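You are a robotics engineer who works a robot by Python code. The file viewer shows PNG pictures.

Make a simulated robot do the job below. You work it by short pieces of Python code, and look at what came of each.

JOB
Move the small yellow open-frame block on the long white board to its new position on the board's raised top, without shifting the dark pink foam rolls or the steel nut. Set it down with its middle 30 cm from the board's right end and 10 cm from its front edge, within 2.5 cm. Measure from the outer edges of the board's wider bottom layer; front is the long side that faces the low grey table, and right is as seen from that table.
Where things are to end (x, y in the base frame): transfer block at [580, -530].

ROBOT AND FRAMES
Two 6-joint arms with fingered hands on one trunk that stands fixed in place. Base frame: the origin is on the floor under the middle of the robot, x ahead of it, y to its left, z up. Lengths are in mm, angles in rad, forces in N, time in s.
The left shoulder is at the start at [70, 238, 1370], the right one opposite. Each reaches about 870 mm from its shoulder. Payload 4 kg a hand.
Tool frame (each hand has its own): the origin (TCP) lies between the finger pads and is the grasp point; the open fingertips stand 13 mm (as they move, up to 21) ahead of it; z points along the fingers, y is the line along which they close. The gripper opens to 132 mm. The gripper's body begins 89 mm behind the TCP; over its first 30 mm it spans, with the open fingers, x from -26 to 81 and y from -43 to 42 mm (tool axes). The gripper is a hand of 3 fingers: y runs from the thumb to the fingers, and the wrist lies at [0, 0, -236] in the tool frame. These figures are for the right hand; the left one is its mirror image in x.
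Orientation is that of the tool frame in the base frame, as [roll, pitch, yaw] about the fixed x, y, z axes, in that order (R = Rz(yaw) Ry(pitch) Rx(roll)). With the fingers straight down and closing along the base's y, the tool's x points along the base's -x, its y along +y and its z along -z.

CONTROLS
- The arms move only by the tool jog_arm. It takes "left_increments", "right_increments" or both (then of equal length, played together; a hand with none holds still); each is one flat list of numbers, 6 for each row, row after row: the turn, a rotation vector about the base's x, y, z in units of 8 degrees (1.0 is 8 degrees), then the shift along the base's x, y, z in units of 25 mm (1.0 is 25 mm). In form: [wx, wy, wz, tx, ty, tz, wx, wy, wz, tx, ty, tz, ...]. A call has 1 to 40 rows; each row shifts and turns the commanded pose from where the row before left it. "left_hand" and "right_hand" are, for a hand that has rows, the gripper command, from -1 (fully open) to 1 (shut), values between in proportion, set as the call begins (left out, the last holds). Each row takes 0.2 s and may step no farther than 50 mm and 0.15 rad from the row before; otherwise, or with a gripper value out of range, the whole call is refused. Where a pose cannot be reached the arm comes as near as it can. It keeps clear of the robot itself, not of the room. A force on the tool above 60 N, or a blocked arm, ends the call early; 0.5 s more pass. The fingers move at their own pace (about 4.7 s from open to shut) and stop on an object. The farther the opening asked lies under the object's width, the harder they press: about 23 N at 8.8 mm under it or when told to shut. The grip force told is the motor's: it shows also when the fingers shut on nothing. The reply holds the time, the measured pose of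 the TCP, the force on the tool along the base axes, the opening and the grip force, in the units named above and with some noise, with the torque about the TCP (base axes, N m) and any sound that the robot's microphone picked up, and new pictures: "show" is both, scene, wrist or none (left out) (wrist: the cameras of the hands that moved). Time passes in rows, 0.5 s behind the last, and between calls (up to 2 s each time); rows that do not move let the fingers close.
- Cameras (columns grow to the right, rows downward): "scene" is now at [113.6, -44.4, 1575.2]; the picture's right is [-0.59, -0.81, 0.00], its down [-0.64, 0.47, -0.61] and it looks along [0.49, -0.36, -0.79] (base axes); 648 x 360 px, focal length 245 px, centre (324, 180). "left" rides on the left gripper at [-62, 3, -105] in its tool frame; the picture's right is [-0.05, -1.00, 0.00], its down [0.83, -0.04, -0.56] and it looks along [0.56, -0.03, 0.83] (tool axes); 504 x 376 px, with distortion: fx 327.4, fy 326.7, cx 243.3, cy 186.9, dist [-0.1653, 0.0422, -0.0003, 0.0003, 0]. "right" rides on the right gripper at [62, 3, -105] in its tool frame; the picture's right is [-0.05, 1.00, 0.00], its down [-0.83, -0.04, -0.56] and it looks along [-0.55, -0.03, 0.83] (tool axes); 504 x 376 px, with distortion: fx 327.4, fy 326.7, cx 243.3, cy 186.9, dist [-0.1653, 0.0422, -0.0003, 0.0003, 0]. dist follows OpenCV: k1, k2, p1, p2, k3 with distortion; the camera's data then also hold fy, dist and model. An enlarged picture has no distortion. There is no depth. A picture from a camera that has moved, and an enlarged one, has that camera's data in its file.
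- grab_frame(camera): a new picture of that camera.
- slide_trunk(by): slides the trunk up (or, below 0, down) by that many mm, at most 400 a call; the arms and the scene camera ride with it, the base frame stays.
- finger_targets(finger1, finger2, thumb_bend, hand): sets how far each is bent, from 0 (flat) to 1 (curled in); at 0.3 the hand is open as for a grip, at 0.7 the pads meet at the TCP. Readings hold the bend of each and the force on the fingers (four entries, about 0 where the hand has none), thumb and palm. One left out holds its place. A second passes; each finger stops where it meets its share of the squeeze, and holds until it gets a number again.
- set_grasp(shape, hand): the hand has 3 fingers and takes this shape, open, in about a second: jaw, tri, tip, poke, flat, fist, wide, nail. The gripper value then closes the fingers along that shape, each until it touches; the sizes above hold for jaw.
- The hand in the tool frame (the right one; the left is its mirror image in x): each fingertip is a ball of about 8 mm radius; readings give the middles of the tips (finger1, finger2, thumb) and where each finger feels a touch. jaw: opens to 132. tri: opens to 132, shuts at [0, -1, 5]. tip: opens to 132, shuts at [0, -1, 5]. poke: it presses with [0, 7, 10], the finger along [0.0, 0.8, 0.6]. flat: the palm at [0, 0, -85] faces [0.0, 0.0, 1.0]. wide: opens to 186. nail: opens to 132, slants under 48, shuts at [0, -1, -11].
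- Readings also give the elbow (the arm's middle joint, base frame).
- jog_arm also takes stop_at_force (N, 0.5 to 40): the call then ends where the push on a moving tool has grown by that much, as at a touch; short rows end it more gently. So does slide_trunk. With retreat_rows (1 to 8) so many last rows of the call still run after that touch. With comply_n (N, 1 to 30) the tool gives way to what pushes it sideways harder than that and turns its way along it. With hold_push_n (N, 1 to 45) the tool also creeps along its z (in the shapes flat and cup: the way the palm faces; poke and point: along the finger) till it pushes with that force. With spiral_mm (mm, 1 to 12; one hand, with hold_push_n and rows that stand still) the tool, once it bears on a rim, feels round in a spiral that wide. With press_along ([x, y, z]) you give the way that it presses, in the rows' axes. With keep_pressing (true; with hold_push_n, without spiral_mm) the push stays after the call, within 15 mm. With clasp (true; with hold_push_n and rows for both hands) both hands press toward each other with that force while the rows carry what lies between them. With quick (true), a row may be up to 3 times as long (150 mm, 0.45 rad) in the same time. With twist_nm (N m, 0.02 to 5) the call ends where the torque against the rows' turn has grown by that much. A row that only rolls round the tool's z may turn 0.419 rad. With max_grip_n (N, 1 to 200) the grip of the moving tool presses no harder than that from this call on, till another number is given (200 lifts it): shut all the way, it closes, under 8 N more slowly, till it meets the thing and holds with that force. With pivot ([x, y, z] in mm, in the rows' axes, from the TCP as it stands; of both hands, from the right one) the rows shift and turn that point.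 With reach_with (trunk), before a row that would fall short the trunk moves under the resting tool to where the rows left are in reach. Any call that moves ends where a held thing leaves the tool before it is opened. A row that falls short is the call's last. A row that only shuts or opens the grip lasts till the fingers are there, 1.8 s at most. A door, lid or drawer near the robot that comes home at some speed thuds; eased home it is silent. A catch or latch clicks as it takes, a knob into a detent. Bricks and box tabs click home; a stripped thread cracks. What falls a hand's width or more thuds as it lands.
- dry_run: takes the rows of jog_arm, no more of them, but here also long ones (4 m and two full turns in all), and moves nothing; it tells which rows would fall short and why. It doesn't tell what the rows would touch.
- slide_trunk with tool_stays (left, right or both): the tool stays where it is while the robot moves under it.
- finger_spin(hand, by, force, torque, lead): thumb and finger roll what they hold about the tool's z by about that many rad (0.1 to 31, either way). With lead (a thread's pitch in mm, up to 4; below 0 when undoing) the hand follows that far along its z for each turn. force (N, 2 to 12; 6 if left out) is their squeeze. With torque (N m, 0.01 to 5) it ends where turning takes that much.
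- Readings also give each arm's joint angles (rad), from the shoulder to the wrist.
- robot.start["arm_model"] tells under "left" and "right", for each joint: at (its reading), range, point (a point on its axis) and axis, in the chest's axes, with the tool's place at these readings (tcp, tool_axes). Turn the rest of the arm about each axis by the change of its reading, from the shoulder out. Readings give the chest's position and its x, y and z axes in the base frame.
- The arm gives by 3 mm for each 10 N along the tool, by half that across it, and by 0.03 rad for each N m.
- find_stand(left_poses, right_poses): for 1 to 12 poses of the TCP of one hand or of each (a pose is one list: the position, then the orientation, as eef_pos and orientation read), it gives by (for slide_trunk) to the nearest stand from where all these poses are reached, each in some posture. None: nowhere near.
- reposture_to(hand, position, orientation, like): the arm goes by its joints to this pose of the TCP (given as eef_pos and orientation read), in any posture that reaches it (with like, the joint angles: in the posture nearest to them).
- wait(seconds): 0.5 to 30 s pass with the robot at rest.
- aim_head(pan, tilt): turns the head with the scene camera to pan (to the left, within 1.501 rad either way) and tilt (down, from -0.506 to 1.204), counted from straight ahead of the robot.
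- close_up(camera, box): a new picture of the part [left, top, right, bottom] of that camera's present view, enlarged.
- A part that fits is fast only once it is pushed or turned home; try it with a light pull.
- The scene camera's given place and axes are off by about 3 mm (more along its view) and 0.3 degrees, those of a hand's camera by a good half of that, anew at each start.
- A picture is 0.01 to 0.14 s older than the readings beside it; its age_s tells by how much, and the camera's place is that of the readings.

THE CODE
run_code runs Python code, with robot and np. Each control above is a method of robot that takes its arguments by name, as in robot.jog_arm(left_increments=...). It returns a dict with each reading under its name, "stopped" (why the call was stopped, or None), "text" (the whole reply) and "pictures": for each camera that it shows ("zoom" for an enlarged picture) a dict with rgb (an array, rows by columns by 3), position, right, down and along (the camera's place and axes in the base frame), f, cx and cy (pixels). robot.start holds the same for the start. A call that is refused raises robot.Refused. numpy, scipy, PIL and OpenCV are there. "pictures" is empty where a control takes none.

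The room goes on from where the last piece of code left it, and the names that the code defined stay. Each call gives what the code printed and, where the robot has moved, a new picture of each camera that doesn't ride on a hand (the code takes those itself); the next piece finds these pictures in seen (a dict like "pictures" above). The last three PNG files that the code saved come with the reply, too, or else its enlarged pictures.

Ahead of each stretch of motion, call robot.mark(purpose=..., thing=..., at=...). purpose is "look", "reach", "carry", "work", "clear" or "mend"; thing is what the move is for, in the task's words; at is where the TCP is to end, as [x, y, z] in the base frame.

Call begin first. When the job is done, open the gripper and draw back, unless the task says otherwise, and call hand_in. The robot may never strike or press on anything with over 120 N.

Request:
begin()

```text
The code runs in /workdir/runs/start0.
time: 0.0
left_eef_pos: [411.0, 360.6, 1139.4]
left_orientation: [-3.141, -0.002, 3.14]
left_wrist_force: [-0.5, 0.5, -0.6]
left_wrist_torque: [-0.01, -0.01, -0.02]
left_width: 131.9
left_gripper_force: 0.0
left_shape: jaw
left_bend: [0.3, 0.3, 0.3]
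left_finger forces: [0.0, 0.0, 0.1, 0.0, 0.0, 0.0]
left_fingertips: [[-12.1, 74.5, 4.9], [12.2, 73.7, 5.0], [0.2, -74.6, 3.9]]
left_joint angles: [-0.368, 2.374, 0.0, 2.129, -1.042, 0.846, -1.058]
left_elbow: [183.1, 461.9, 1577.9]
right_eef_pos: [390.5, -405.2, 1141.0]
right_orientation: [3.14, -0.002, 3.141]
right_wrist_force: [-0.9, -0.3, -0.3]
right_wrist_torque: [0.01, 0.01, -0.01]
right_width: 131.9
right_gripper_force: 0.0
right_shape: jaw
right_bend: [0.3, 0.3, 0.3]
right_finger forces: [0.0, 0.0, 0.1, 0.0, 0.0, 0.0]
right_fingertips: [[12.4, 73.5, 4.2], [-12.0, 74.4, 5.3], [-0.2, -75.2, 3.8]]
right_joint angles: [-0.169, 1.922, 0.0, 2.133, -1.361, 1.241, 2.128]
right_elbow: [116.6, -538.8, 1471.2]
trunk travel left (down, up): [-816.0, 124.0]
chest position: [3.1, 0.2, 1369.0]
chest axes: [[1.0, 0.0, -0.0019], [0.0, 1.0, 0.0002], [0.0019, -0.0002, 1.0]]
head pan, tilt: [-0.628, 0.911]
at 0 s; pictures: scene
```

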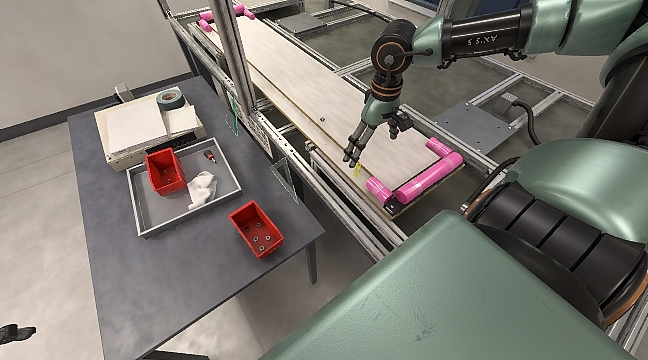

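```python
from PIL import Image
import json
print({k:(v if k not in('pictures','arm_model','text') else '...') for k,v in robot.start.items()})
s=robot.grab_frame(camera="scene")
p=s['pictures']['scene']
print({k:v for k,v in p.items() if k!='rgb'})
S0=p
Image.fromarray(p['rgb']).resize((1944,1080),Image.LANCZOS).save('scene0.png')
z=robot.close_up(camera="scene",box=[300,100,480,230])
Z1=z['pictures']['zoom']
print({k:v for k,v in Z1.items() if k!='rgb'},Z1['rgb'].shape)
Image.fromarray(Z1['rgb']).save('z1.png')
r=robot.grab_frame(camera="right")
R0=r['pictures']['right']
print({k:v for k,v in R0.items() if k!='rgb'})
Image.fromarray(R0['rgb']).resize((1512,1128),Image.LANCZOS).save('r0.png')
```

```text
{'stopped': None, 'text': '...', 'time': 0.0, 'left_eef_pos': [411.0, 360.6, 1139.4], 'left_orientation': [-3.141, -0.002, 3.14], 'left_wrist_force': [-0.5, 0.5, -0.6], 'left_wrist_torque': [-0.01, -0.01, -0.02], 'left_width': 131.9, 'left_gripper_force': 0.0, 'left_shape': 'jaw', 'left_bend': [0.3, 0.3, 0.3], 'left_finger forces': [0.0, 0.0, 0.1, 0.0, 0.0, 0.0], 'left_fingertips': [[-12.1, 74.5, 4.9], [12.2, 73.7, 5.0], [0.2, -74.6, 3.9]], 'left_joint angles': [-0.368, 2.374, 0.0, 2.129, -1.042, 0.846, -1.058], 'left_elbow': [183.1, 461.9, 1577.9], 'right_eef_pos': [390.5, -405.2, 1141.0], 'right_orientation': [3.14, -0.002, 3.141], 'right_wrist_force': [-0.9, -0.3, -0.3], 'right_wrist_torque': [0.01, 0.01, -0.01], 'right_width': 131.9, 'right_gripper_force': 0.0, 'right_shape': 'jaw', 'right_bend': [0.3, 0.3, 0.3], 'right_finger forces': [0.0, 0.0, 0.1, 0.0, 0.0, 0.0], 'right_fingertips': [[12.4, 73.5, 4.2], [-12.0, 74.4, 5.3], [-0.2, -75.2, 3.8]], 'right_joint angles': [-0.169, 1.922, 0.0, 2.133, -1.361, 1.241, 2.128], 'right_elbow': [116.6, -538.8, 1471.2], 'trunk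 travel left (down, up)': [-816.0, 124.0], 'chest position': [3.1, 0.2, 1369.0], 'chest axes': [[1.0, 0.0, -0.0019], [0.0, 1.0, 0.0002], [0.0019, -0.0002, 1.0]], 'head pan, tilt': [-0.628, 0.911], 'pictures': '...', 'arm_model': '...'}
{'position': array([ 113.6,  -44.4, 1575.2]), 'right': array([-0.5883, -0.8086,  0.0009]), 'down': array([-0.6402,  0.4651, -0.6115]), 'along': array([ 0.494 , -0.3603, -0.7913]), 'f': 245.2, 'cx': 324.0, 'cy': 180.0, 'age_s': 0.051}
{'position': array([ 113.6,  -44.4, 1575.2]), 'right': array([-0.5883, -0.8086,  0.0009]), 'down': array([-0.6402,  0.4651, -0.6115]), 'along': array([ 0.494 , -0.3603, -0.7913]), 'f': 679.0, 'cx': 141.2, 'cy': 221.5, 'age_s': 0.051} (360, 648, 3)
{'position': array([ 330.7, -401.8, 1245.2]), 'right': array([0.051 , 0.9987, 0.0011]), 'down': array([ 0.8308, -0.0431,  0.5549]), 'along': array([ 0.5541, -0.0274, -0.8319]), 'f': 327.4, 'cx': 243.3, 'cy': 186.9, 'fy': 326.7, 'dist': array([-0.1653,  0.0422, -0.0003,  0.0003,  0.    ]), 'model': 'radial', 'age_s': 0.05}
at 0 s; pictures: scene0.png, z1.png, r0.png
```

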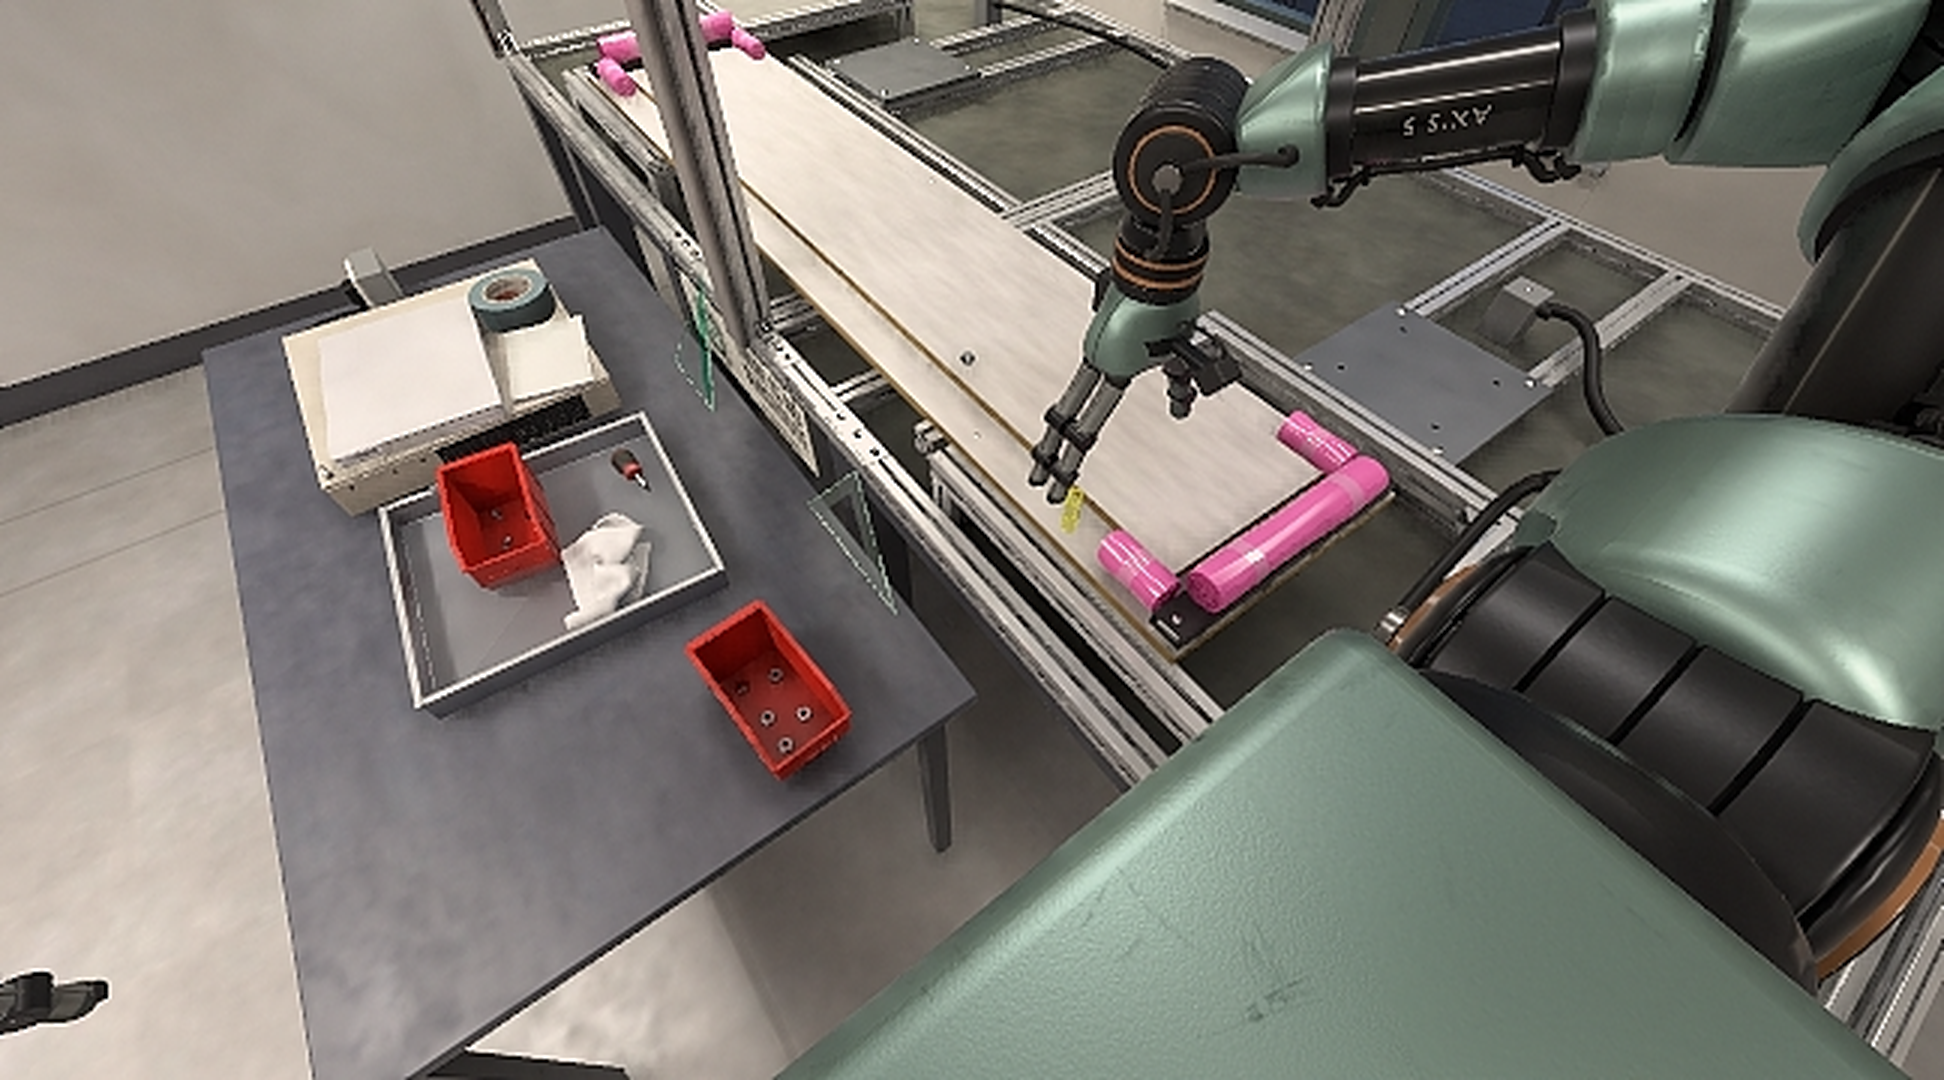

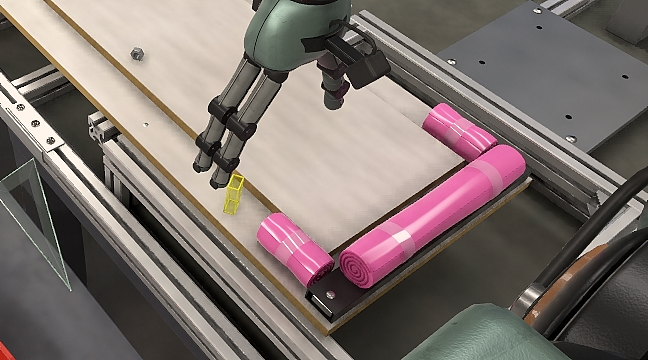

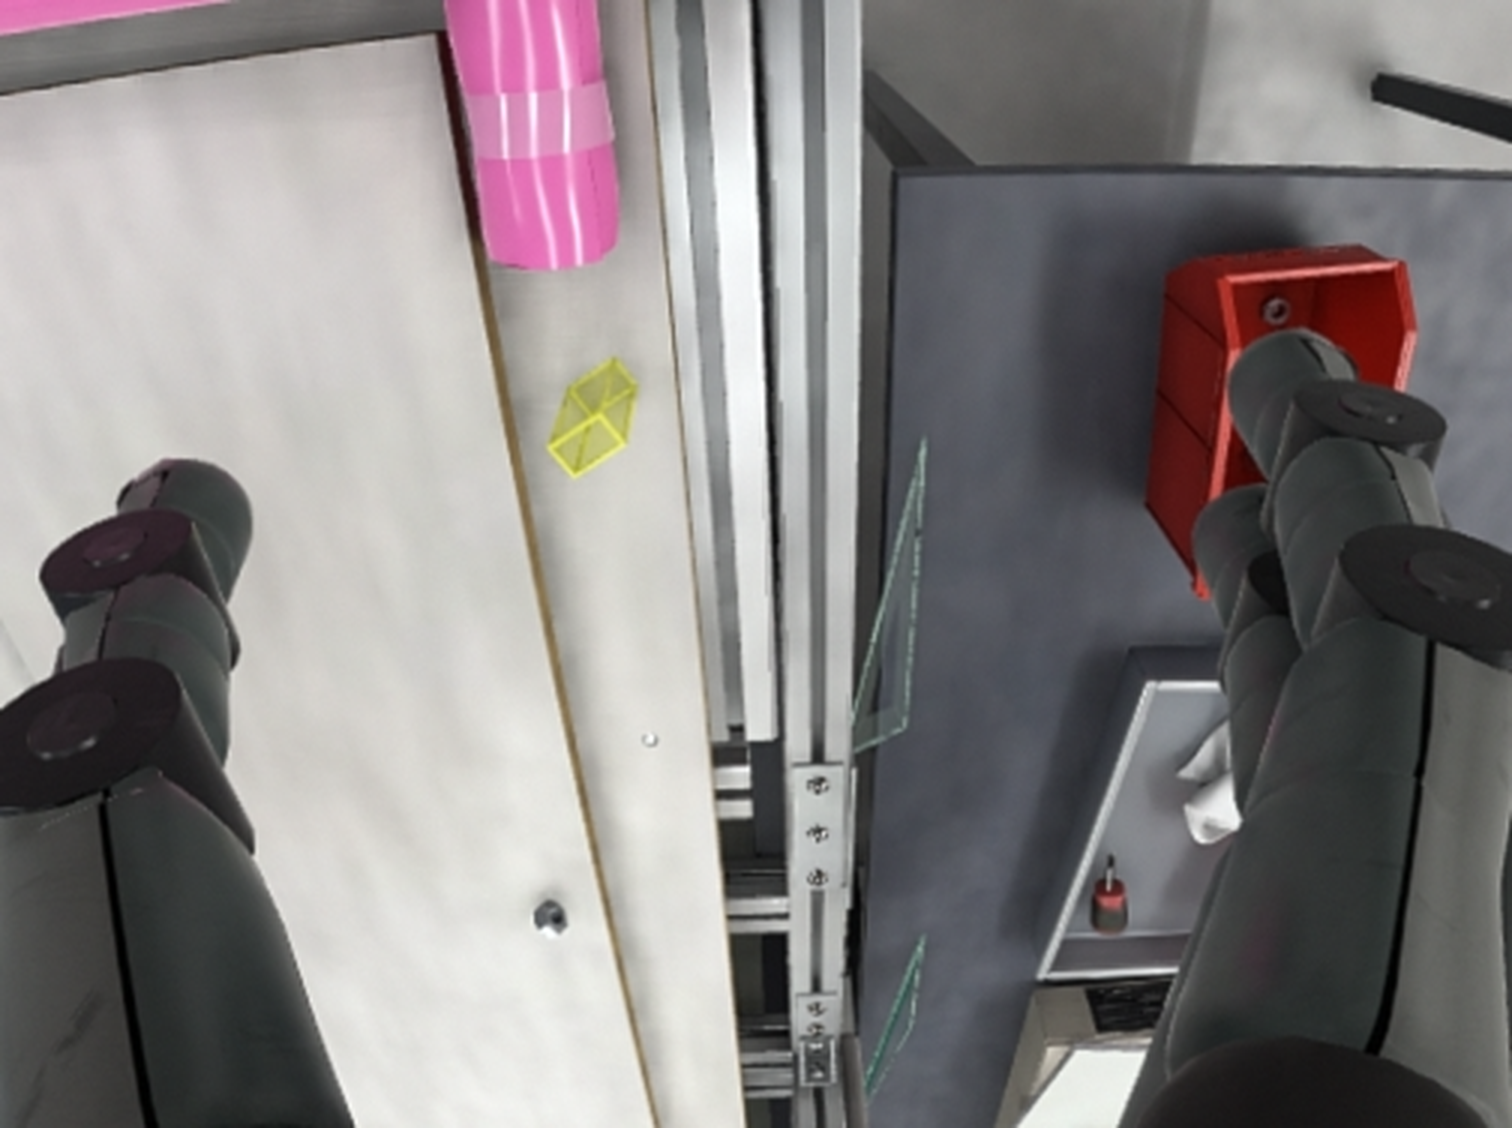

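```python
def zoom(cam,box,name,scale=2):
    z=robot.close_up(camera=cam,box=box)['pictures']['zoom']
    im=Image.fromarray(z['rgb']); im.resize((im.width*scale,im.height*scale),Image.LANCZOS).save(name)
    print(name,z['rgb'].shape,{k:v for k,v in z.items() if k!='rgb'})
    return z
Zb=zoom('scene',[330,155,384,185],'zb.png')
Rb=zoom('right',[157,109,241,172],'rb.png')
Zc=zoom('scene',[335,165,443,225],'zc.png')
```

```text
zb.png (360, 648, 3) {'position': array([ 113.6,  -44.4, 1575.2]), 'right': array([-0.5883, -0.8086,  0.0009]), 'down': array([-0.6402,  0.4651, -0.6115]), 'along': array([ 0.494 , -0.3603, -0.7913]), 'f': 2942.4, 'cx': -72.0, 'cy': 300.0, 'age_s': 0.051}
rb.png (376, 504, 3) {'position': array([ 330.7, -401.8, 1245.2]), 'right': array([0.051 , 0.9987, 0.0011]), 'down': array([ 0.8308, -0.0431,  0.5549]), 'along': array([ 0.5541, -0.0274, -0.8319]), 'f': 1901.0, 'cx': 514.8, 'cy': 462.9, 'age_s': 0.05}
zc.png (360, 648, 3) {'position': array([ 113.6,  -44.4, 1575.2]), 'right': array([-0.5883, -0.8086,  0.0009]), 'down': array([-0.6402,  0.4651, -0.6115]), 'along': array([ 0.494 , -0.3603, -0.7913]), 'f': 1471.2, 'cx': -66.0, 'cy': 90.0, 'age_s': 0.051}
at 0 s; pictures: zb.png, rb.png, zc.png
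```

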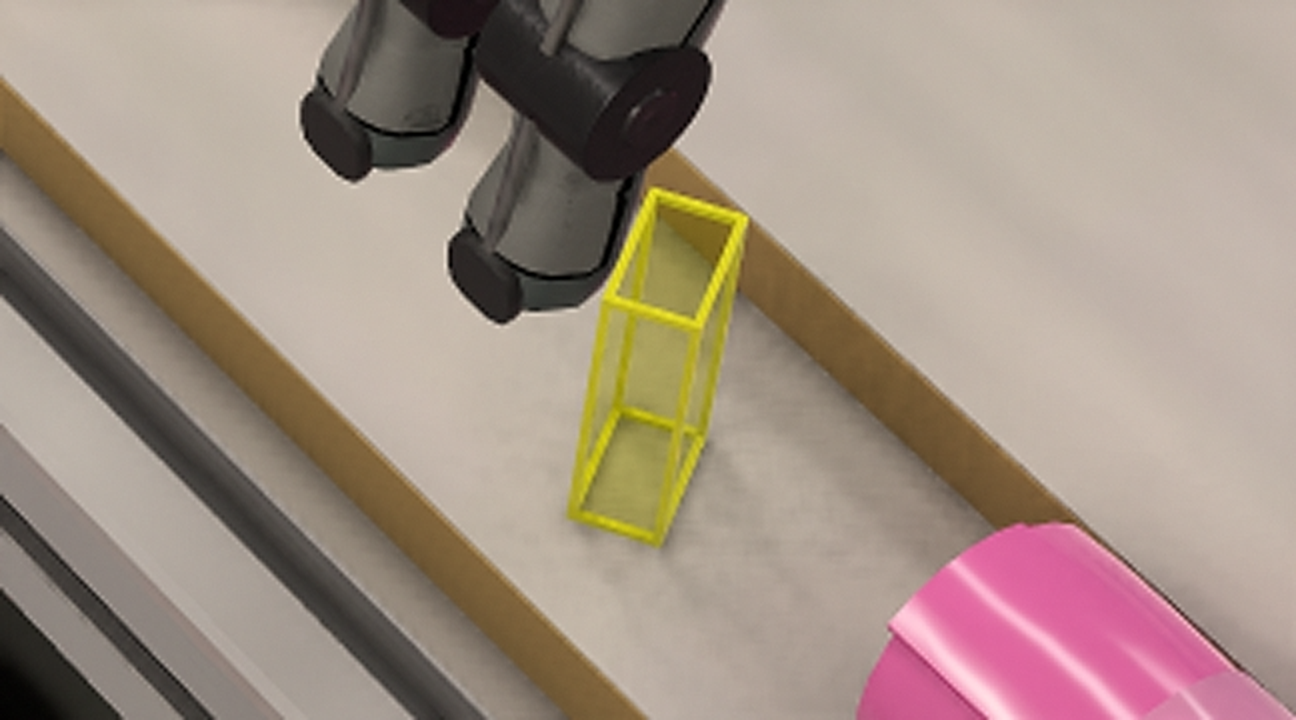

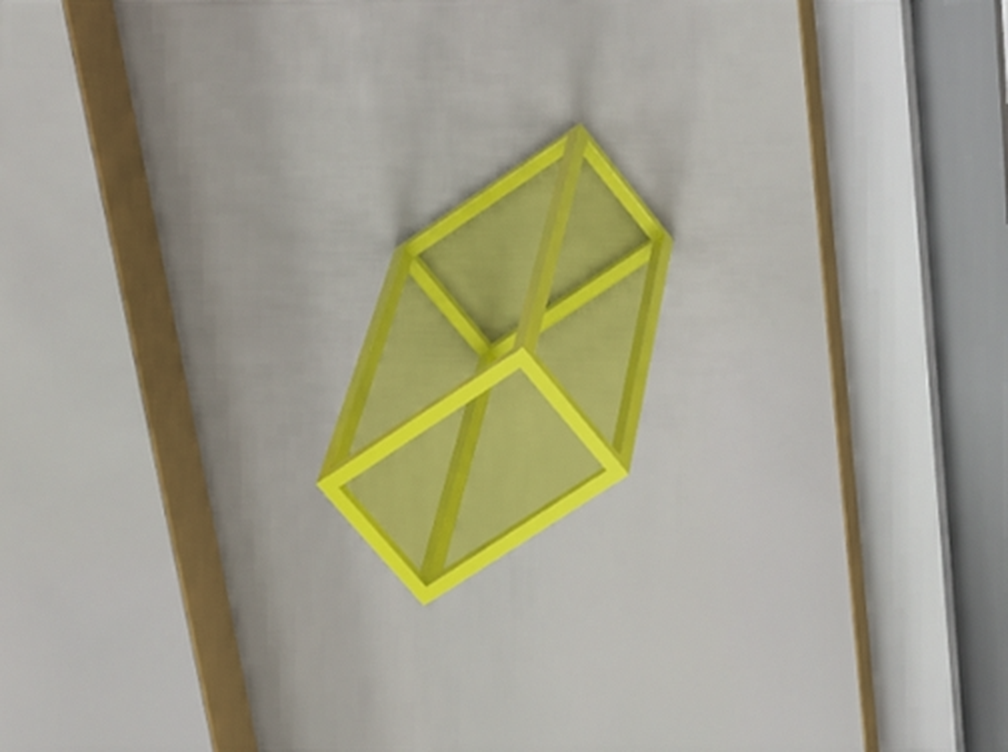

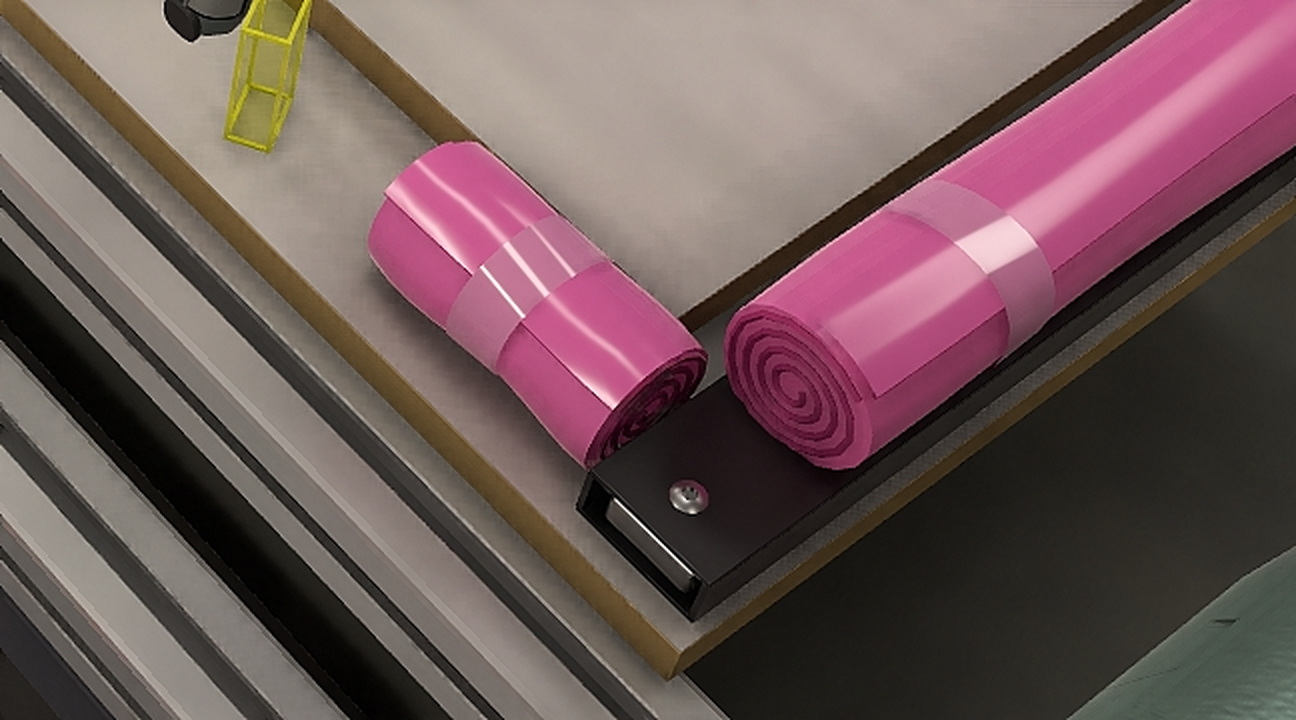

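```python
def ray(P,u,v,s=2):
    u=(u+0.5)/s-0.5; v=(v+0.5)/s-0.5
    d=P['along']+P['right']*(u-P['cx'])/P['f']+P['down']*(v-P['cy'])/P.get('fy',P['f'])
    return np.array(P['position'],float),d/np.linalg.norm(d)
def tri(*rs):
    A=np.zeros((3,3));b=np.zeros(3)
    for o,d in rs:
        M=np.eye(3)-np.outer(d,d);A+=M;b+=M@o
    x=np.linalg.solve(A,b)
    return x,[round(float(np.linalg.norm(np.cross(x-o,d))),1) for o,d in rs]
def onz(r,z):
    o,d=r; return o+d*(z-o[2])/d[2]
def proj(P,x,s=2):
    d=np.array(x,float)-P['position']; z=d@P['along']
    return ((P['cx']+P['f']*(d@P['right'])/z+0.5)*s-0.5,(P['cy']+P.get('fy',P['f'])*(d@P['down'])/z+0.5)*s-0.5)
np.set_printoptions(precision=1,suppress=True)
pairs={'C':((701,327),(522,346)),'D':((604,297),(630,472)),'A':((653,187),(425,605)),'B':((749,214),(317,484)),
"C'":((660,548),(581,123)),"D'":((568,517),(673,238)),"B'":((708,438),(397,248))}
pts={}
for k,(a,b) in pairs.items():
    x,e=tri(ray(Zb,*a),ray(Rb,*b)); pts[k]=x; print(k,x,e)
for a,b in ['CD','DA','AB','BC']:
    d=pts[b]-pts[a]; print(a,b,np.linalg.norm(d),np.degrees(np.arctan2(d[1],d[0])))
print(np.mean([pts[k] for k in 'ABCD'],0))
Zn=zoom('scene',[296,104,350,134],'zn.png')
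Rn=zoom('right',[140,225,266,319],'rn.png')
Rc=zoom('right',[100,0,268,125],'rc.png')
```

```text
C [ 468.2 -450.5  953.1] [3.3, 3.3]
D [ 480.3 -442.8  953.2] [3.2, 3.2]
A [ 493.  -462.7  951.5] [3.0, 3.0]
B [ 480.5 -470.   952.4] [3.2, 3.2]
C' [ 467.8 -449.9  904.8] [3.4, 3.4]
D' [ 479.9 -442.5  904.9] [3.4, 3.4]
B' [ 479.7 -469.3  904.3] [3.3, 3.3]
C D 14.276527312185085 32.18248106603033
D A 23.640345579697783 -57.369684125689965
A B 14.502177408212617 -149.86643371821648
B C 23.075634383510216 122.16181538368208
[ 480.5 -456.5  952.5]
zn.png (360, 648, 3) {'position': array([ 113.6,  -44.4, 1575.2]), 'right': array([-0.6, -0.8,  0. ]), 'down': array([-0.6,  0.5, -0.6]), 'along': array([ 0.5, -0.4, -0.8]), 'f': 2942.4, 'cx': 336.0, 'cy': 912.0, 'age_s': 0.051}
rn.png (376, 504, 3) {'position': array([ 330.7, -401.8, 1245.2]), 'right': array([0.1, 1. , 0. ]), 'down': array([ 0.8, -0. ,  0.6]), 'along': array([ 0.6, -0. , -0.8]), 'f': 1228.5, 'cx': 411.0, 'cy': -143.9, 'age_s': 0.05}
rc.png (376, 504, 3) {'position': array([ 330.7, -401.8, 1245.2]), 'right': array([0.1, 1. , 0. ]), 'down': array([ 0.8, -0. ,  0.6]), 'along': array([ 0.6, -0. , -0.8]), 'f': 864.7, 'cx': 424.6, 'cy': 541.3, 'age_s': 0.05}
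at 0 s; pictures: zn.png, rn.png, rc.png
```

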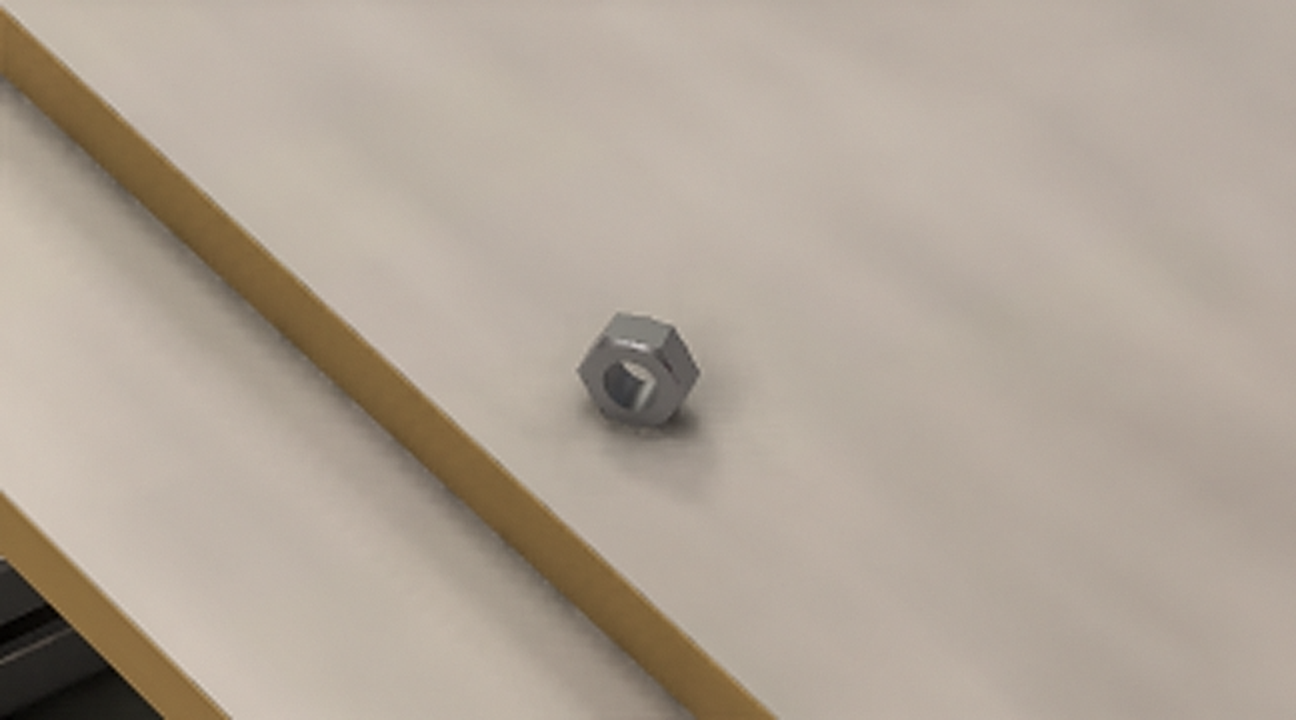

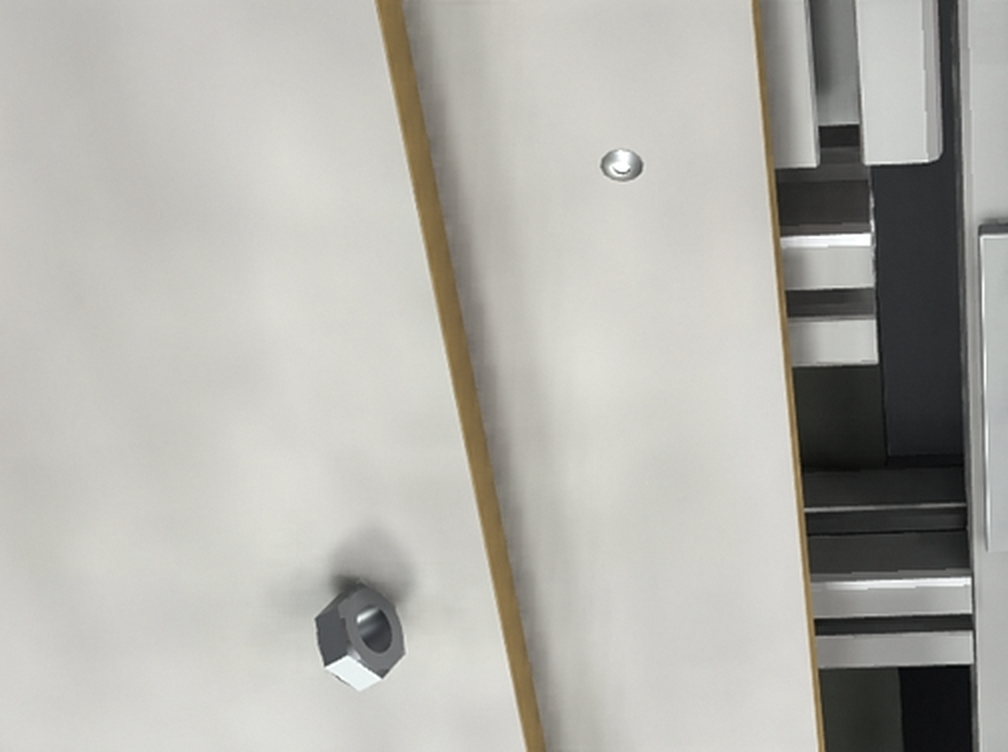

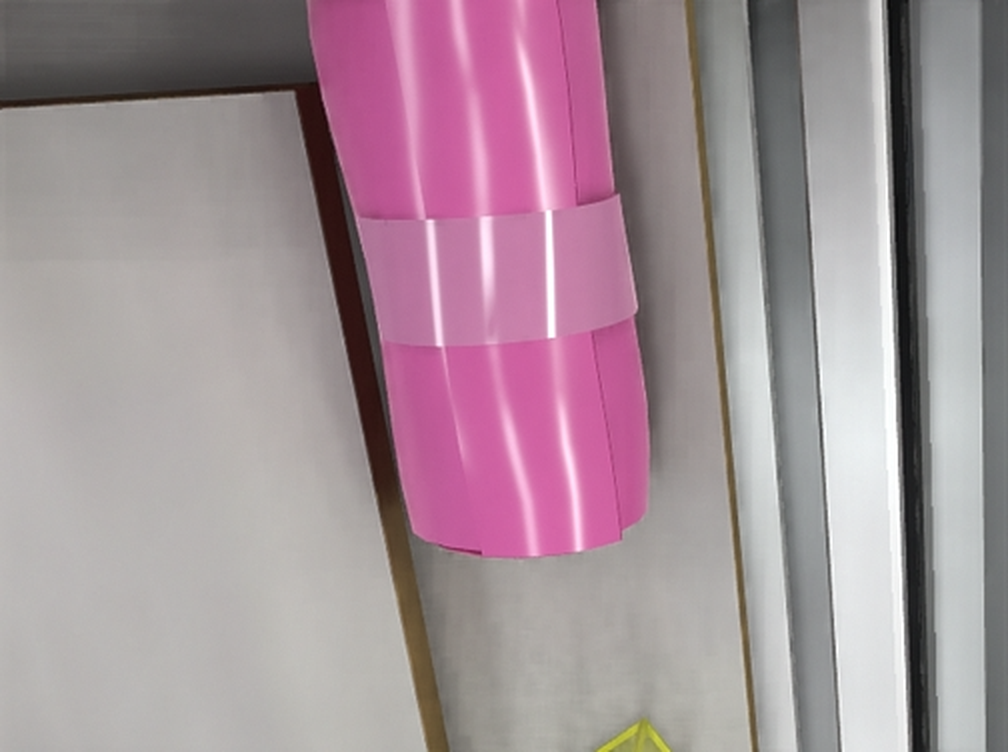

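```python
print('nut',tri(ray(Zn,638,370),ray(Rn,360,635)))
print('top corner',tri(ray(Zc,678,318),ray(Rc,295,91)))
for zl in (900,904.5,909):
    print('--',zl)
    c=onz(ray(Zc,681,652),zl); e=onz(ray(Zc,1296,195),zl); f=onz(ray(Zc,22,0),zl); f2=onz(ray(Zn,0,490),zl)
    print('corner',c,'end',e,'front',f,f2)
    print('front R',onz(ray(Rc,686,0),zl),onz(ray(Rb,797,0),zl),onz(ray(Rn,816,751),zl))
    print('step foot S',onz(ray(Zb,995,528),zl),onz(ray(Zn,0,72),zl),' R',onz(ray(Rb,114,0),zl),onz(ray(Rb,258,751),zl),onz(ray(Rn,546,751),zl))
    ux=(f2-c)/np.linalg.norm(f2-c); uy=np.array([ux[1],-ux[0],0])
    print('target',c+300*ux+100*uy)
    for h in (12,15,18,20):
        print(h,'step top S',onz(ray(Zb,1075,522),zl+h),onz(ray(Zn,0,5),zl+h),' R',onz(ray(Rb,63,0),zl+h),onz(ray(Rb,214,751),zl+h),onz(ray(Rn,527,751),zl+h))
print(robot.start['arm_model']['right'])
Zh=zoom('scene',[325,95,433,175],'zh.png')
```

```text
nut (array([ 783.8, -525.1,  917.8]), [2.4, 2.4])
top corner (array([ 349.7, -488.7,  929.1]), [2.9, 2.9])
-- 900
corner [ 287.5 -431.   900. ] end [ 288.3 -682.5  900. ] front [ 563.8 -430.5  900. ] [ 844.3 -430.6  900. ]
front R [ 339.2 -429.6  900. ] [ 455.1 -429.7  900. ] [ 853.7 -429.7  900. ]
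step foot S [ 448.  -494.6  900. ] [ 946.8 -494.8  900. ]  R [ 451.8 -493.7  900. ] [ 534.1 -493.7  900. ] [ 850.3 -493.1  900. ]
target [ 587.6 -530.8  900. ]
12 step top S [ 436.1 -496.7  912. ] [ 949.5 -497.7  912. ]  R [ 447.4 -495.1  912. ] [ 526.8 -494.9  912. ] [ 832.  -494.2  912. ]
15 step top S [ 434.6 -494.6  915. ] [ 945.7 -495.6  915. ]  R [ 446.3 -494.3  915. ] [ 525.1 -494.1  915. ] [ 827.5 -493.4  915. ]
18 step top S [ 433.2 -492.6  918. ] [ 941.9 -493.6  918. ]  R [ 445.3 -493.4  918. ] [ 523.3 -493.3  918. ] [ 823.  -492.5  918. ]
20 step top S [ 432.2 -491.2  920. ] [ 939.4 -492.2  920. ]  R [ 444.6 -492.9  920. ] [ 522.1 -492.7  920. ] [ 820. -492.  920.]
-- 904.5
corner [ 286.3 -428.4  904.5] end [ 287.2 -678.3  904.5] front [ 560.8 -427.9  904.5] [ 839.5 -428.   904.5]
front R [ 339.1 -429.2  904.5] [ 453.5 -429.3  904.5] [ 846.8 -429.3  904.5]
step foot S [ 445.8 -491.6  904.5] [ 941.3 -491.8  904.5]  R [ 450.2 -492.5  904.5] [ 531.5 -492.5  904.5] [ 843.5 -491.9  904.5]
target [ 586.4 -528.2  904.5]
12 step top S [ 433.9 -493.6  916.5] [ 943.8 -494.6  916.5]  R [ 445.8 -493.9  916.5] [ 524.2 -493.7  916.5] [ 825.3 -493.   916.5]
15 step top S [ 432.4 -491.6  919.5] [ 940.  -492.6  919.5]  R [ 444.7 -493.   919.5] [ 522.4 -492.9  919.5] [ 820.7 -492.1  919.5]
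18 step top S [ 431.  -489.5  922.5] [ 936.2 -490.5  922.5]  R [ 443.7 -492.2  922.5] [ 520.6 -492.   922.5] [ 816.2 -491.3  922.5]
20 step top S [ 430.  -488.1  924.5] [ 933.7 -489.2  924.5]  R [ 443.  -491.6  924.5] [ 519.5 -491.5  924.5] [ 813.2 -490.7  924.5]
-- 909
corner [ 285.2 -425.9  909. ] end [ 286. -674.  909.] front [ 557.8 -425.4  909. ] [ 834.6 -425.5  909. ]
front R [ 339.  -428.9  909. ] [ 451.9 -429.   909. ] [ 840. -429.  909.]
step foot S [ 443.5 -488.6  909. ] [ 935.7 -488.8  909. ]  R [ 448.7 -491.3  909. ] [ 528.8 -491.3  909. ] [ 836.8 -490.7  909. ]
target [ 585.2 -525.6  909. ]
12 step top S [ 431.7 -490.5  921. ] [ 938.1 -491.5  921. ]  R [ 444.2 -492.6  921. ] [ 521.5 -492.4  921. ] [ 818.5 -491.7  921. ]
15 step top S [ 430.3 -488.5  924. ] [ 934.4 -489.5  924. ]  R [ 443.2 -491.8  924. ] [ 519.8 -491.6  924. ] [ 814.  -490.9  924. ]
18 step top S [ 428.8 -486.4  927. ] [ 930.6 -487.4  927. ]  R [ 442.1 -490.9  927. ] [ 518.  -490.8  927. ] [ 809.5 -490.1  927. ]
20 step top S [ 427.8 -485.1  929. ] [ 928.1 -486.1  929. ]  R [ 441.4 -490.4  929. ] [ 516.8 -490.2  929. ] [ 806.5 -489.5  929. ]
{'at': [-0.16877, 1.92231, 0.0, 2.13262, -1.36083, 1.2411, 2.12756], 'range': [[-1.15192, 2.96706], [-0.40143, 2.56563], [0.0, 0.0], [0.03491, 2.51327], [-2.86234, 2.86234], [-2.00713, 2.00713], [-3.00197, 3.00197]], 'point': [[67.3, -167.5, 0.6], [67.3, -237.3, 0.6], [72.8, -327.6, 33.3], [115.2, -538.2, 104.6], [213.5, -511.5, 78.1], [386.0, -404.3, 9.1], [386.2, -404.3, -45.9]], 'axis': [[0.0, -1.0, 0.0002], [-0.9861, 0.0, 0.1661], [0.0, 0.0, 0.0], [0.156, 0.3446, 0.9257], [0.8041, 0.5, -0.3216], [-0.5286, 0.8489, -0.0017], [0.0028, -0.0003, -1.0]], 'slides': [False, False, False, False, False, False, False], 'tcp': [386.7, -404.3, -227.3], 'tool_axes':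 [[-1.0, -0.0001, -0.0028], [-0.0001, 1.0, -0.0003], [0.0028, -0.0003, -1.0]]}
zh.png (360, 648, 3) {'position': array([ 113.6,  -44.4, 1575.2]), 'right': array([-0.6, -0.8,  0. ]), 'down': array([-0.6,  0.5, -0.6]), 'along': array([ 0.5, -0.4, -0.8]), 'f': 1103.4, 'cx': 76.5, 'cy': 382.5, 'age_s': 0.051}
at 0 s; pictures: zh.png
```

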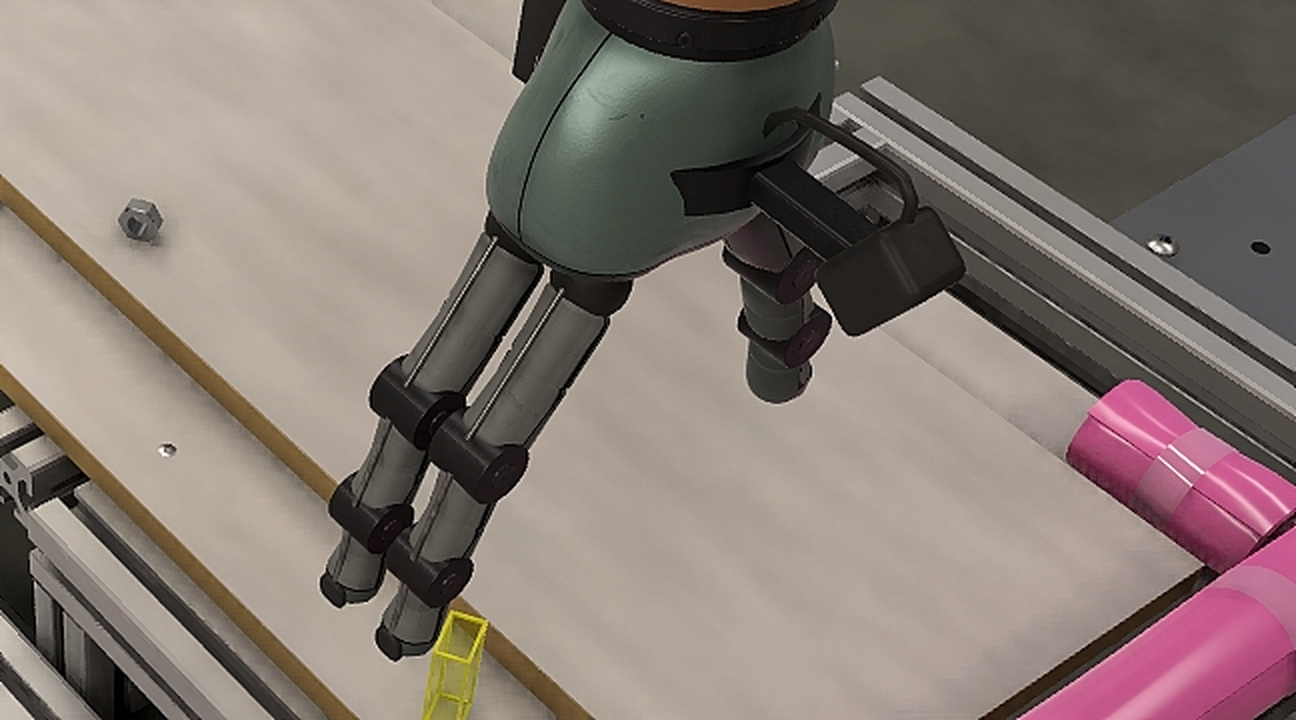

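```python
from scipy.spatial.transform import Rotation as Rot
for zl in (900,902,904):
    b=[onz(ray(Rb,*pairs[k][1]),zl) for k in ("C'","D'","B'")]
    print(zl,(b[1]+b[2])/2)
def rows_to(p0,p1,dyaw,n):
    r=[0,0,dyaw/8/n]+list((np.array(p1,float)-p0)/25/n)
    return r*n
p0=np.array([390.5,-405.2,1141.0])
for dy in (-58,32,122):
    rows=rows_to(p0,[477,-457,1000],dy,16)+rows_to([477,-457,1000],[477,-457,935],0,3)+rows_to([477,-457,935],[477,-457,985],0,2)+rows_to([477,-457,985],[581,-530,985],0,4)+rows_to([581,-530,985],[581,-530,948],0,2)
    d=robot.dry_run(right_increments=[float(x) for x in rows])
    print(dy,d['text'])
im=Image.fromarray(Zb['rgb']).crop((260,80,400,290)).resize((840,1260),Image.BICUBIC); im.save('zz.png')
```

```text
900 [ 478.2 -457.3  900. ]
902 [ 477.3 -457.   902. ]
904 [ 476.5 -456.6  904. ]
-58 right hand would fall short: row 24, 25, 26, 27 (row 24: joint 1, 2 at its end (1 is at the shoulder); short by 24.0 mm and 0.0 rad; another posture of the arm reaches the last pose; with reach_with the robot looks for a place from which the rows are in reach)
right fingertips at the last pose, as now bent (base frame): [[636.0, -479.0, 944.0], [649.0, -500.0, 944.0], [516.0, -569.0, 945.0]]
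32 right hand would fall short: row 24, 25, 26, 27 (row 24: joint 1, 2 at its end (1 is at the shoulder); short by 24.0 mm and 0.0 rad; another posture of the arm reaches the last pose; with reach_with the robot looks for a place from which the rows are in reach)
right fingertips at the last pose, as now bent (base frame): [[530.0, -473.0, 944.0], [551.0, -460.0, 944.0], [620.0, -593.0, 945.0]]
122 right hand would fall short: row 24, 25, 26, 27 (row 24: joint 1, 2 at its end (1 is at the shoulder); short by 24.0 mm and 0.0 rad; another posture of the arm reaches the last pose; with reach_with the robot looks for a place from which the rows are in reach)
right fingertips at the last pose, as now bent (base frame): [[523.0, -578.0, 944.0], [511.0, -558.0, 944.0], [643.0, -489.0, 945.0]]
at 0 s; pictures: scene, zz.png
```

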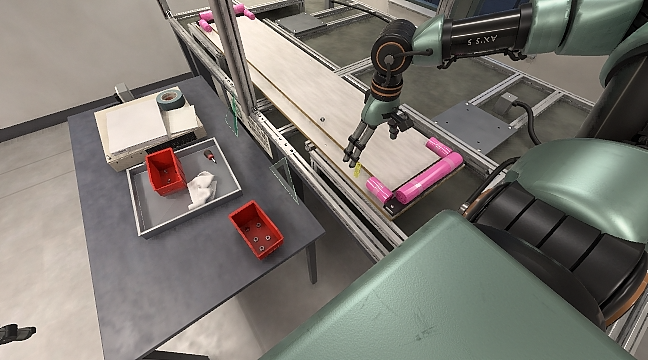

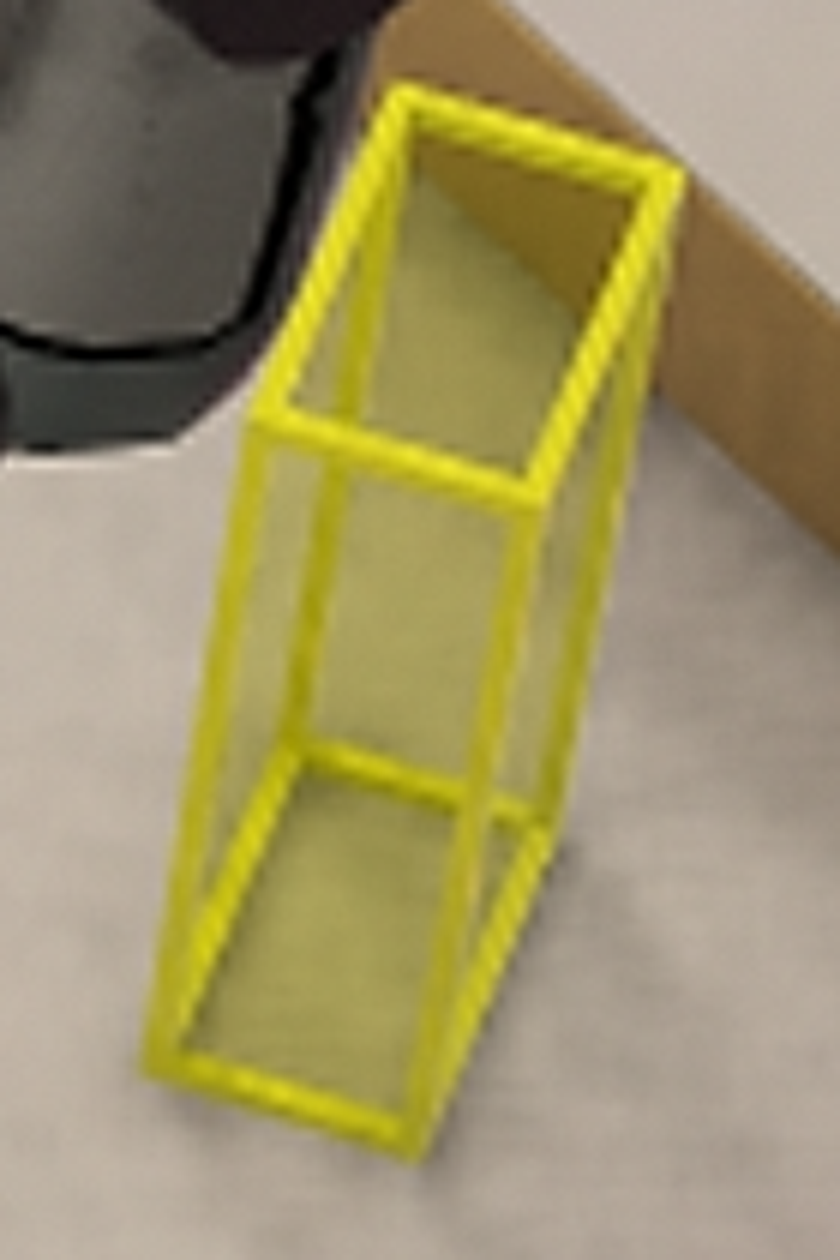

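```python
from scipy.optimize import least_squares
M=robot.start['arm_model']['right']
def fk(q):
    T=np.eye(4); el=None
    for i in range(7):
        a=np.array(M['axis'][i]); 
        if np.linalg.norm(a)<.5: continue
        p=np.array(M['point'][i]); Rr=Rot.from_rotvec(a/np.linalg.norm(a)*(q[i]-M['at'][i])).as_matrix()
        if i==3: el=T[:3,:3]@p+T[:3,3]
        Ti=np.eye(4);Ti[:3,:3]=Rr;Ti[:3,3]=p-Rr@p;T=T@Ti
    return T[:3,:3]@np.array(M['tcp'])+T[:3,3],T[:3,:3]@np.array(M['tool_axes']).T,el
Rd=np.diag([-1.,1,-1])
def ik(p,dy,dz,q0):
    Rt=Rot.from_euler('z',dy,degrees=True).as_matrix()@Rd
    pc=np.array(p)-np.array([3.1,0.2,1369+dz])
    def f(q):
        x,Rr,_=fk(q); return np.r_[(x-pc)/100,Rot.from_matrix(Rr@Rt.T).as_rotvec(),q[2]]
    r=least_squares(f,q0); return r.x,r.cost
np.set_printoptions(precision=2,suppress=True)
for dz in (0,-80,-140,-200):
    q=np.array(M['at']); print('dz',dz)
    for p,dy in (([430,-430,1060],-30),([477,-457,985],-58),([477,-457,935],-58),([581,-530,985],-58),([581,-530,948],-58),([560,-520,1060],-58)):
        q,c=ik(p,dy,dz,q); print(p,q,round(c,4),fk(q)[2]+[3,0,1369+dz])
for dz in (-100,-130,-160):
    o=np.array([0,0,-dz])
    W=[np.array(w)+o for w in ([477,-457,1000],[477,-457,935],[477,-457,985],[581,-530,985],[581,-530,948],[581,-530,1040])]
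    rows=rows_to(p0,W[0],-58,10)
    for a,b in zip(W,W[1:]): rows+=rows_to(a,b,0,4)
    print(dz,robot.dry_run(right_increments=[float(x) for x in rows])['text'])
L=robot.grab_frame(camera='left')['pictures']['left']
Image.fromarray(L['rgb']).resize((1008,752)).save('l0.png')
```

```text
dz 0
[430, -430, 1060] [-0.61  2.22  0.    1.92 -1.18  0.79  2.49] 0.0 [ 205.29 -493.16 1510.89]
[477, -457, 985] [-1.    2.44 -0.    1.6  -0.74  0.55  2.62] 0.0 [ 291.59 -444.42 1478.13]
[477, -457, 935] [-1.16  2.5   0.    1.52 -0.57  0.45  2.51] 0.0 [ 317.97 -429.03 1444.08]
[581, -530, 985] [-1.39  2.59 -0.    0.82 -0.12  0.91  2.11] 0.0 [ 343.84 -405.72 1390.88]
[581, -530, 948] [-1.52  2.61  0.    0.71 -0.04  0.91  2.08] 0.0 [ 348.08 -399.38 1354.97]
[560, -520, 1060] [-1.07  2.52  0.    1.12 -0.37  0.9   2.26] 0.0 [ 312.3  -424.63 1469.55]
dz -80
[430, -430, 1060] [-0.36  2.17  0.    1.94 -1.13  1.03  2.45] 0.0 [ 161.37 -502.04 1448.57]
[477, -457, 985] [-0.74  2.36  0.    1.69 -0.86  0.75  2.7 ] 0.0 [ 246.   -462.34 1438.38]
[477, -457, 935] [-0.9   2.41  0.    1.64 -0.8   0.62  2.67] 0.0 [ 274.4  -452.34 1415.09]
[581, -530, 985] [-1.15  2.55 -0.    0.95 -0.27  0.99  2.19] 0.0 [ 326.08 -415.22 1370.62]
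[581, -530, 948] [-1.25  2.57  0.    0.91 -0.21  0.94  2.16] 0.0 [ 335.14 -411.61 1345.5 ]
[560, -520, 1060] [-0.88  2.5   0.    1.16 -0.45  1.05  2.3 ] 0.0 [ 287.97 -428.09 1430.55]
dz -140
[430, -430, 1060] [-0.22  2.21  0.    1.92 -1.03  1.16  2.4 ] 0.0 [ 141.03 -494.64 1409.66]
[477, -457, 985] [-0.57  2.34  0.    1.71 -0.88  0.91  2.71] 0.0 [ 216.01 -467.6  1401.01]
[477, -457, 935] [-0.71  2.36 -0.    1.7  -0.87  0.78  2.71] 0.0 [ 240.59 -463.77 1382.45]
[581, -530, 985] [-1.02  2.54  0.    0.99 -0.34  1.08  2.22] 0.0 [ 311.08 -417.88 1343.89]
[581, -530, 948] [-1.1   2.55 -0.    0.97 -0.3   1.02  2.2 ] 0.0 [ 320.23 -416.73 1324.39]
[560, -520, 1060] [-0.78  2.51 -0.    1.13 -0.47  1.17  2.31] 0.0 [ 273.7  -425.21 1393.82]
dz -200
[430, -430, 1060] [-0.13  2.3  -0.    1.86 -0.9   1.25  2.32] 0.0 [ 127.   -476.95 1376.97]
[477, -457, 985] [-0.44  2.35  0.    1.7  -0.84  1.05  2.69] 0.0 [ 192.91 -464.58 1361.85]
[477, -457, 935] [-0.55  2.34 -0.    1.71 -0.87  0.93  2.71] 0.0 [ 211.66 -467.67 1344.52]
[581, -530, 985] [-0.91  2.55 -0.    0.97 -0.38  1.2   2.24] 0.0 [ 298.51 -416.36 1309.26]
[581, -530, 948] [-0.97  2.54 -0.    0.98 -0.36  1.13  2.23] 0.0 [ 305.82 -417.79 1294.49]
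[560, -520, 1060] [-0.71  2.54 -0.    1.06 -0.46  1.31  2.29] 0.0 [ 265.03 -417.99 1351.48]
-100 right hand would fall short: row 26 (row 26: joint 1, 2 at its end (1 is at the shoulder); short by 7.0 mm and 0.0 rad; another posture of the arm reaches the last pose; with reach_with the robot looks for a place from which the rows are in reach)
right fingertips at the last pose, as now bent (base frame): [[636.0, -480.0, 1136.0], [648.0, -501.0, 1136.0], [516.0, -569.0, 1137.0]]
-130 every row is in reach
right fingertips at the last pose, as now bent (base frame): [[636.0, -480.0, 1166.0], [648.0, -501.0, 1166.0], [516.0, -569.0, 1167.0]]
-160 every row is in reach
right fingertips at the last pose, as now bent (base frame): [[636.0, -480.0, 1196.0], [648.0, -501.0, 1196.0], [516.0, -569.0, 1197.0]]
at 0 s; pictures: scene, l0.png
```

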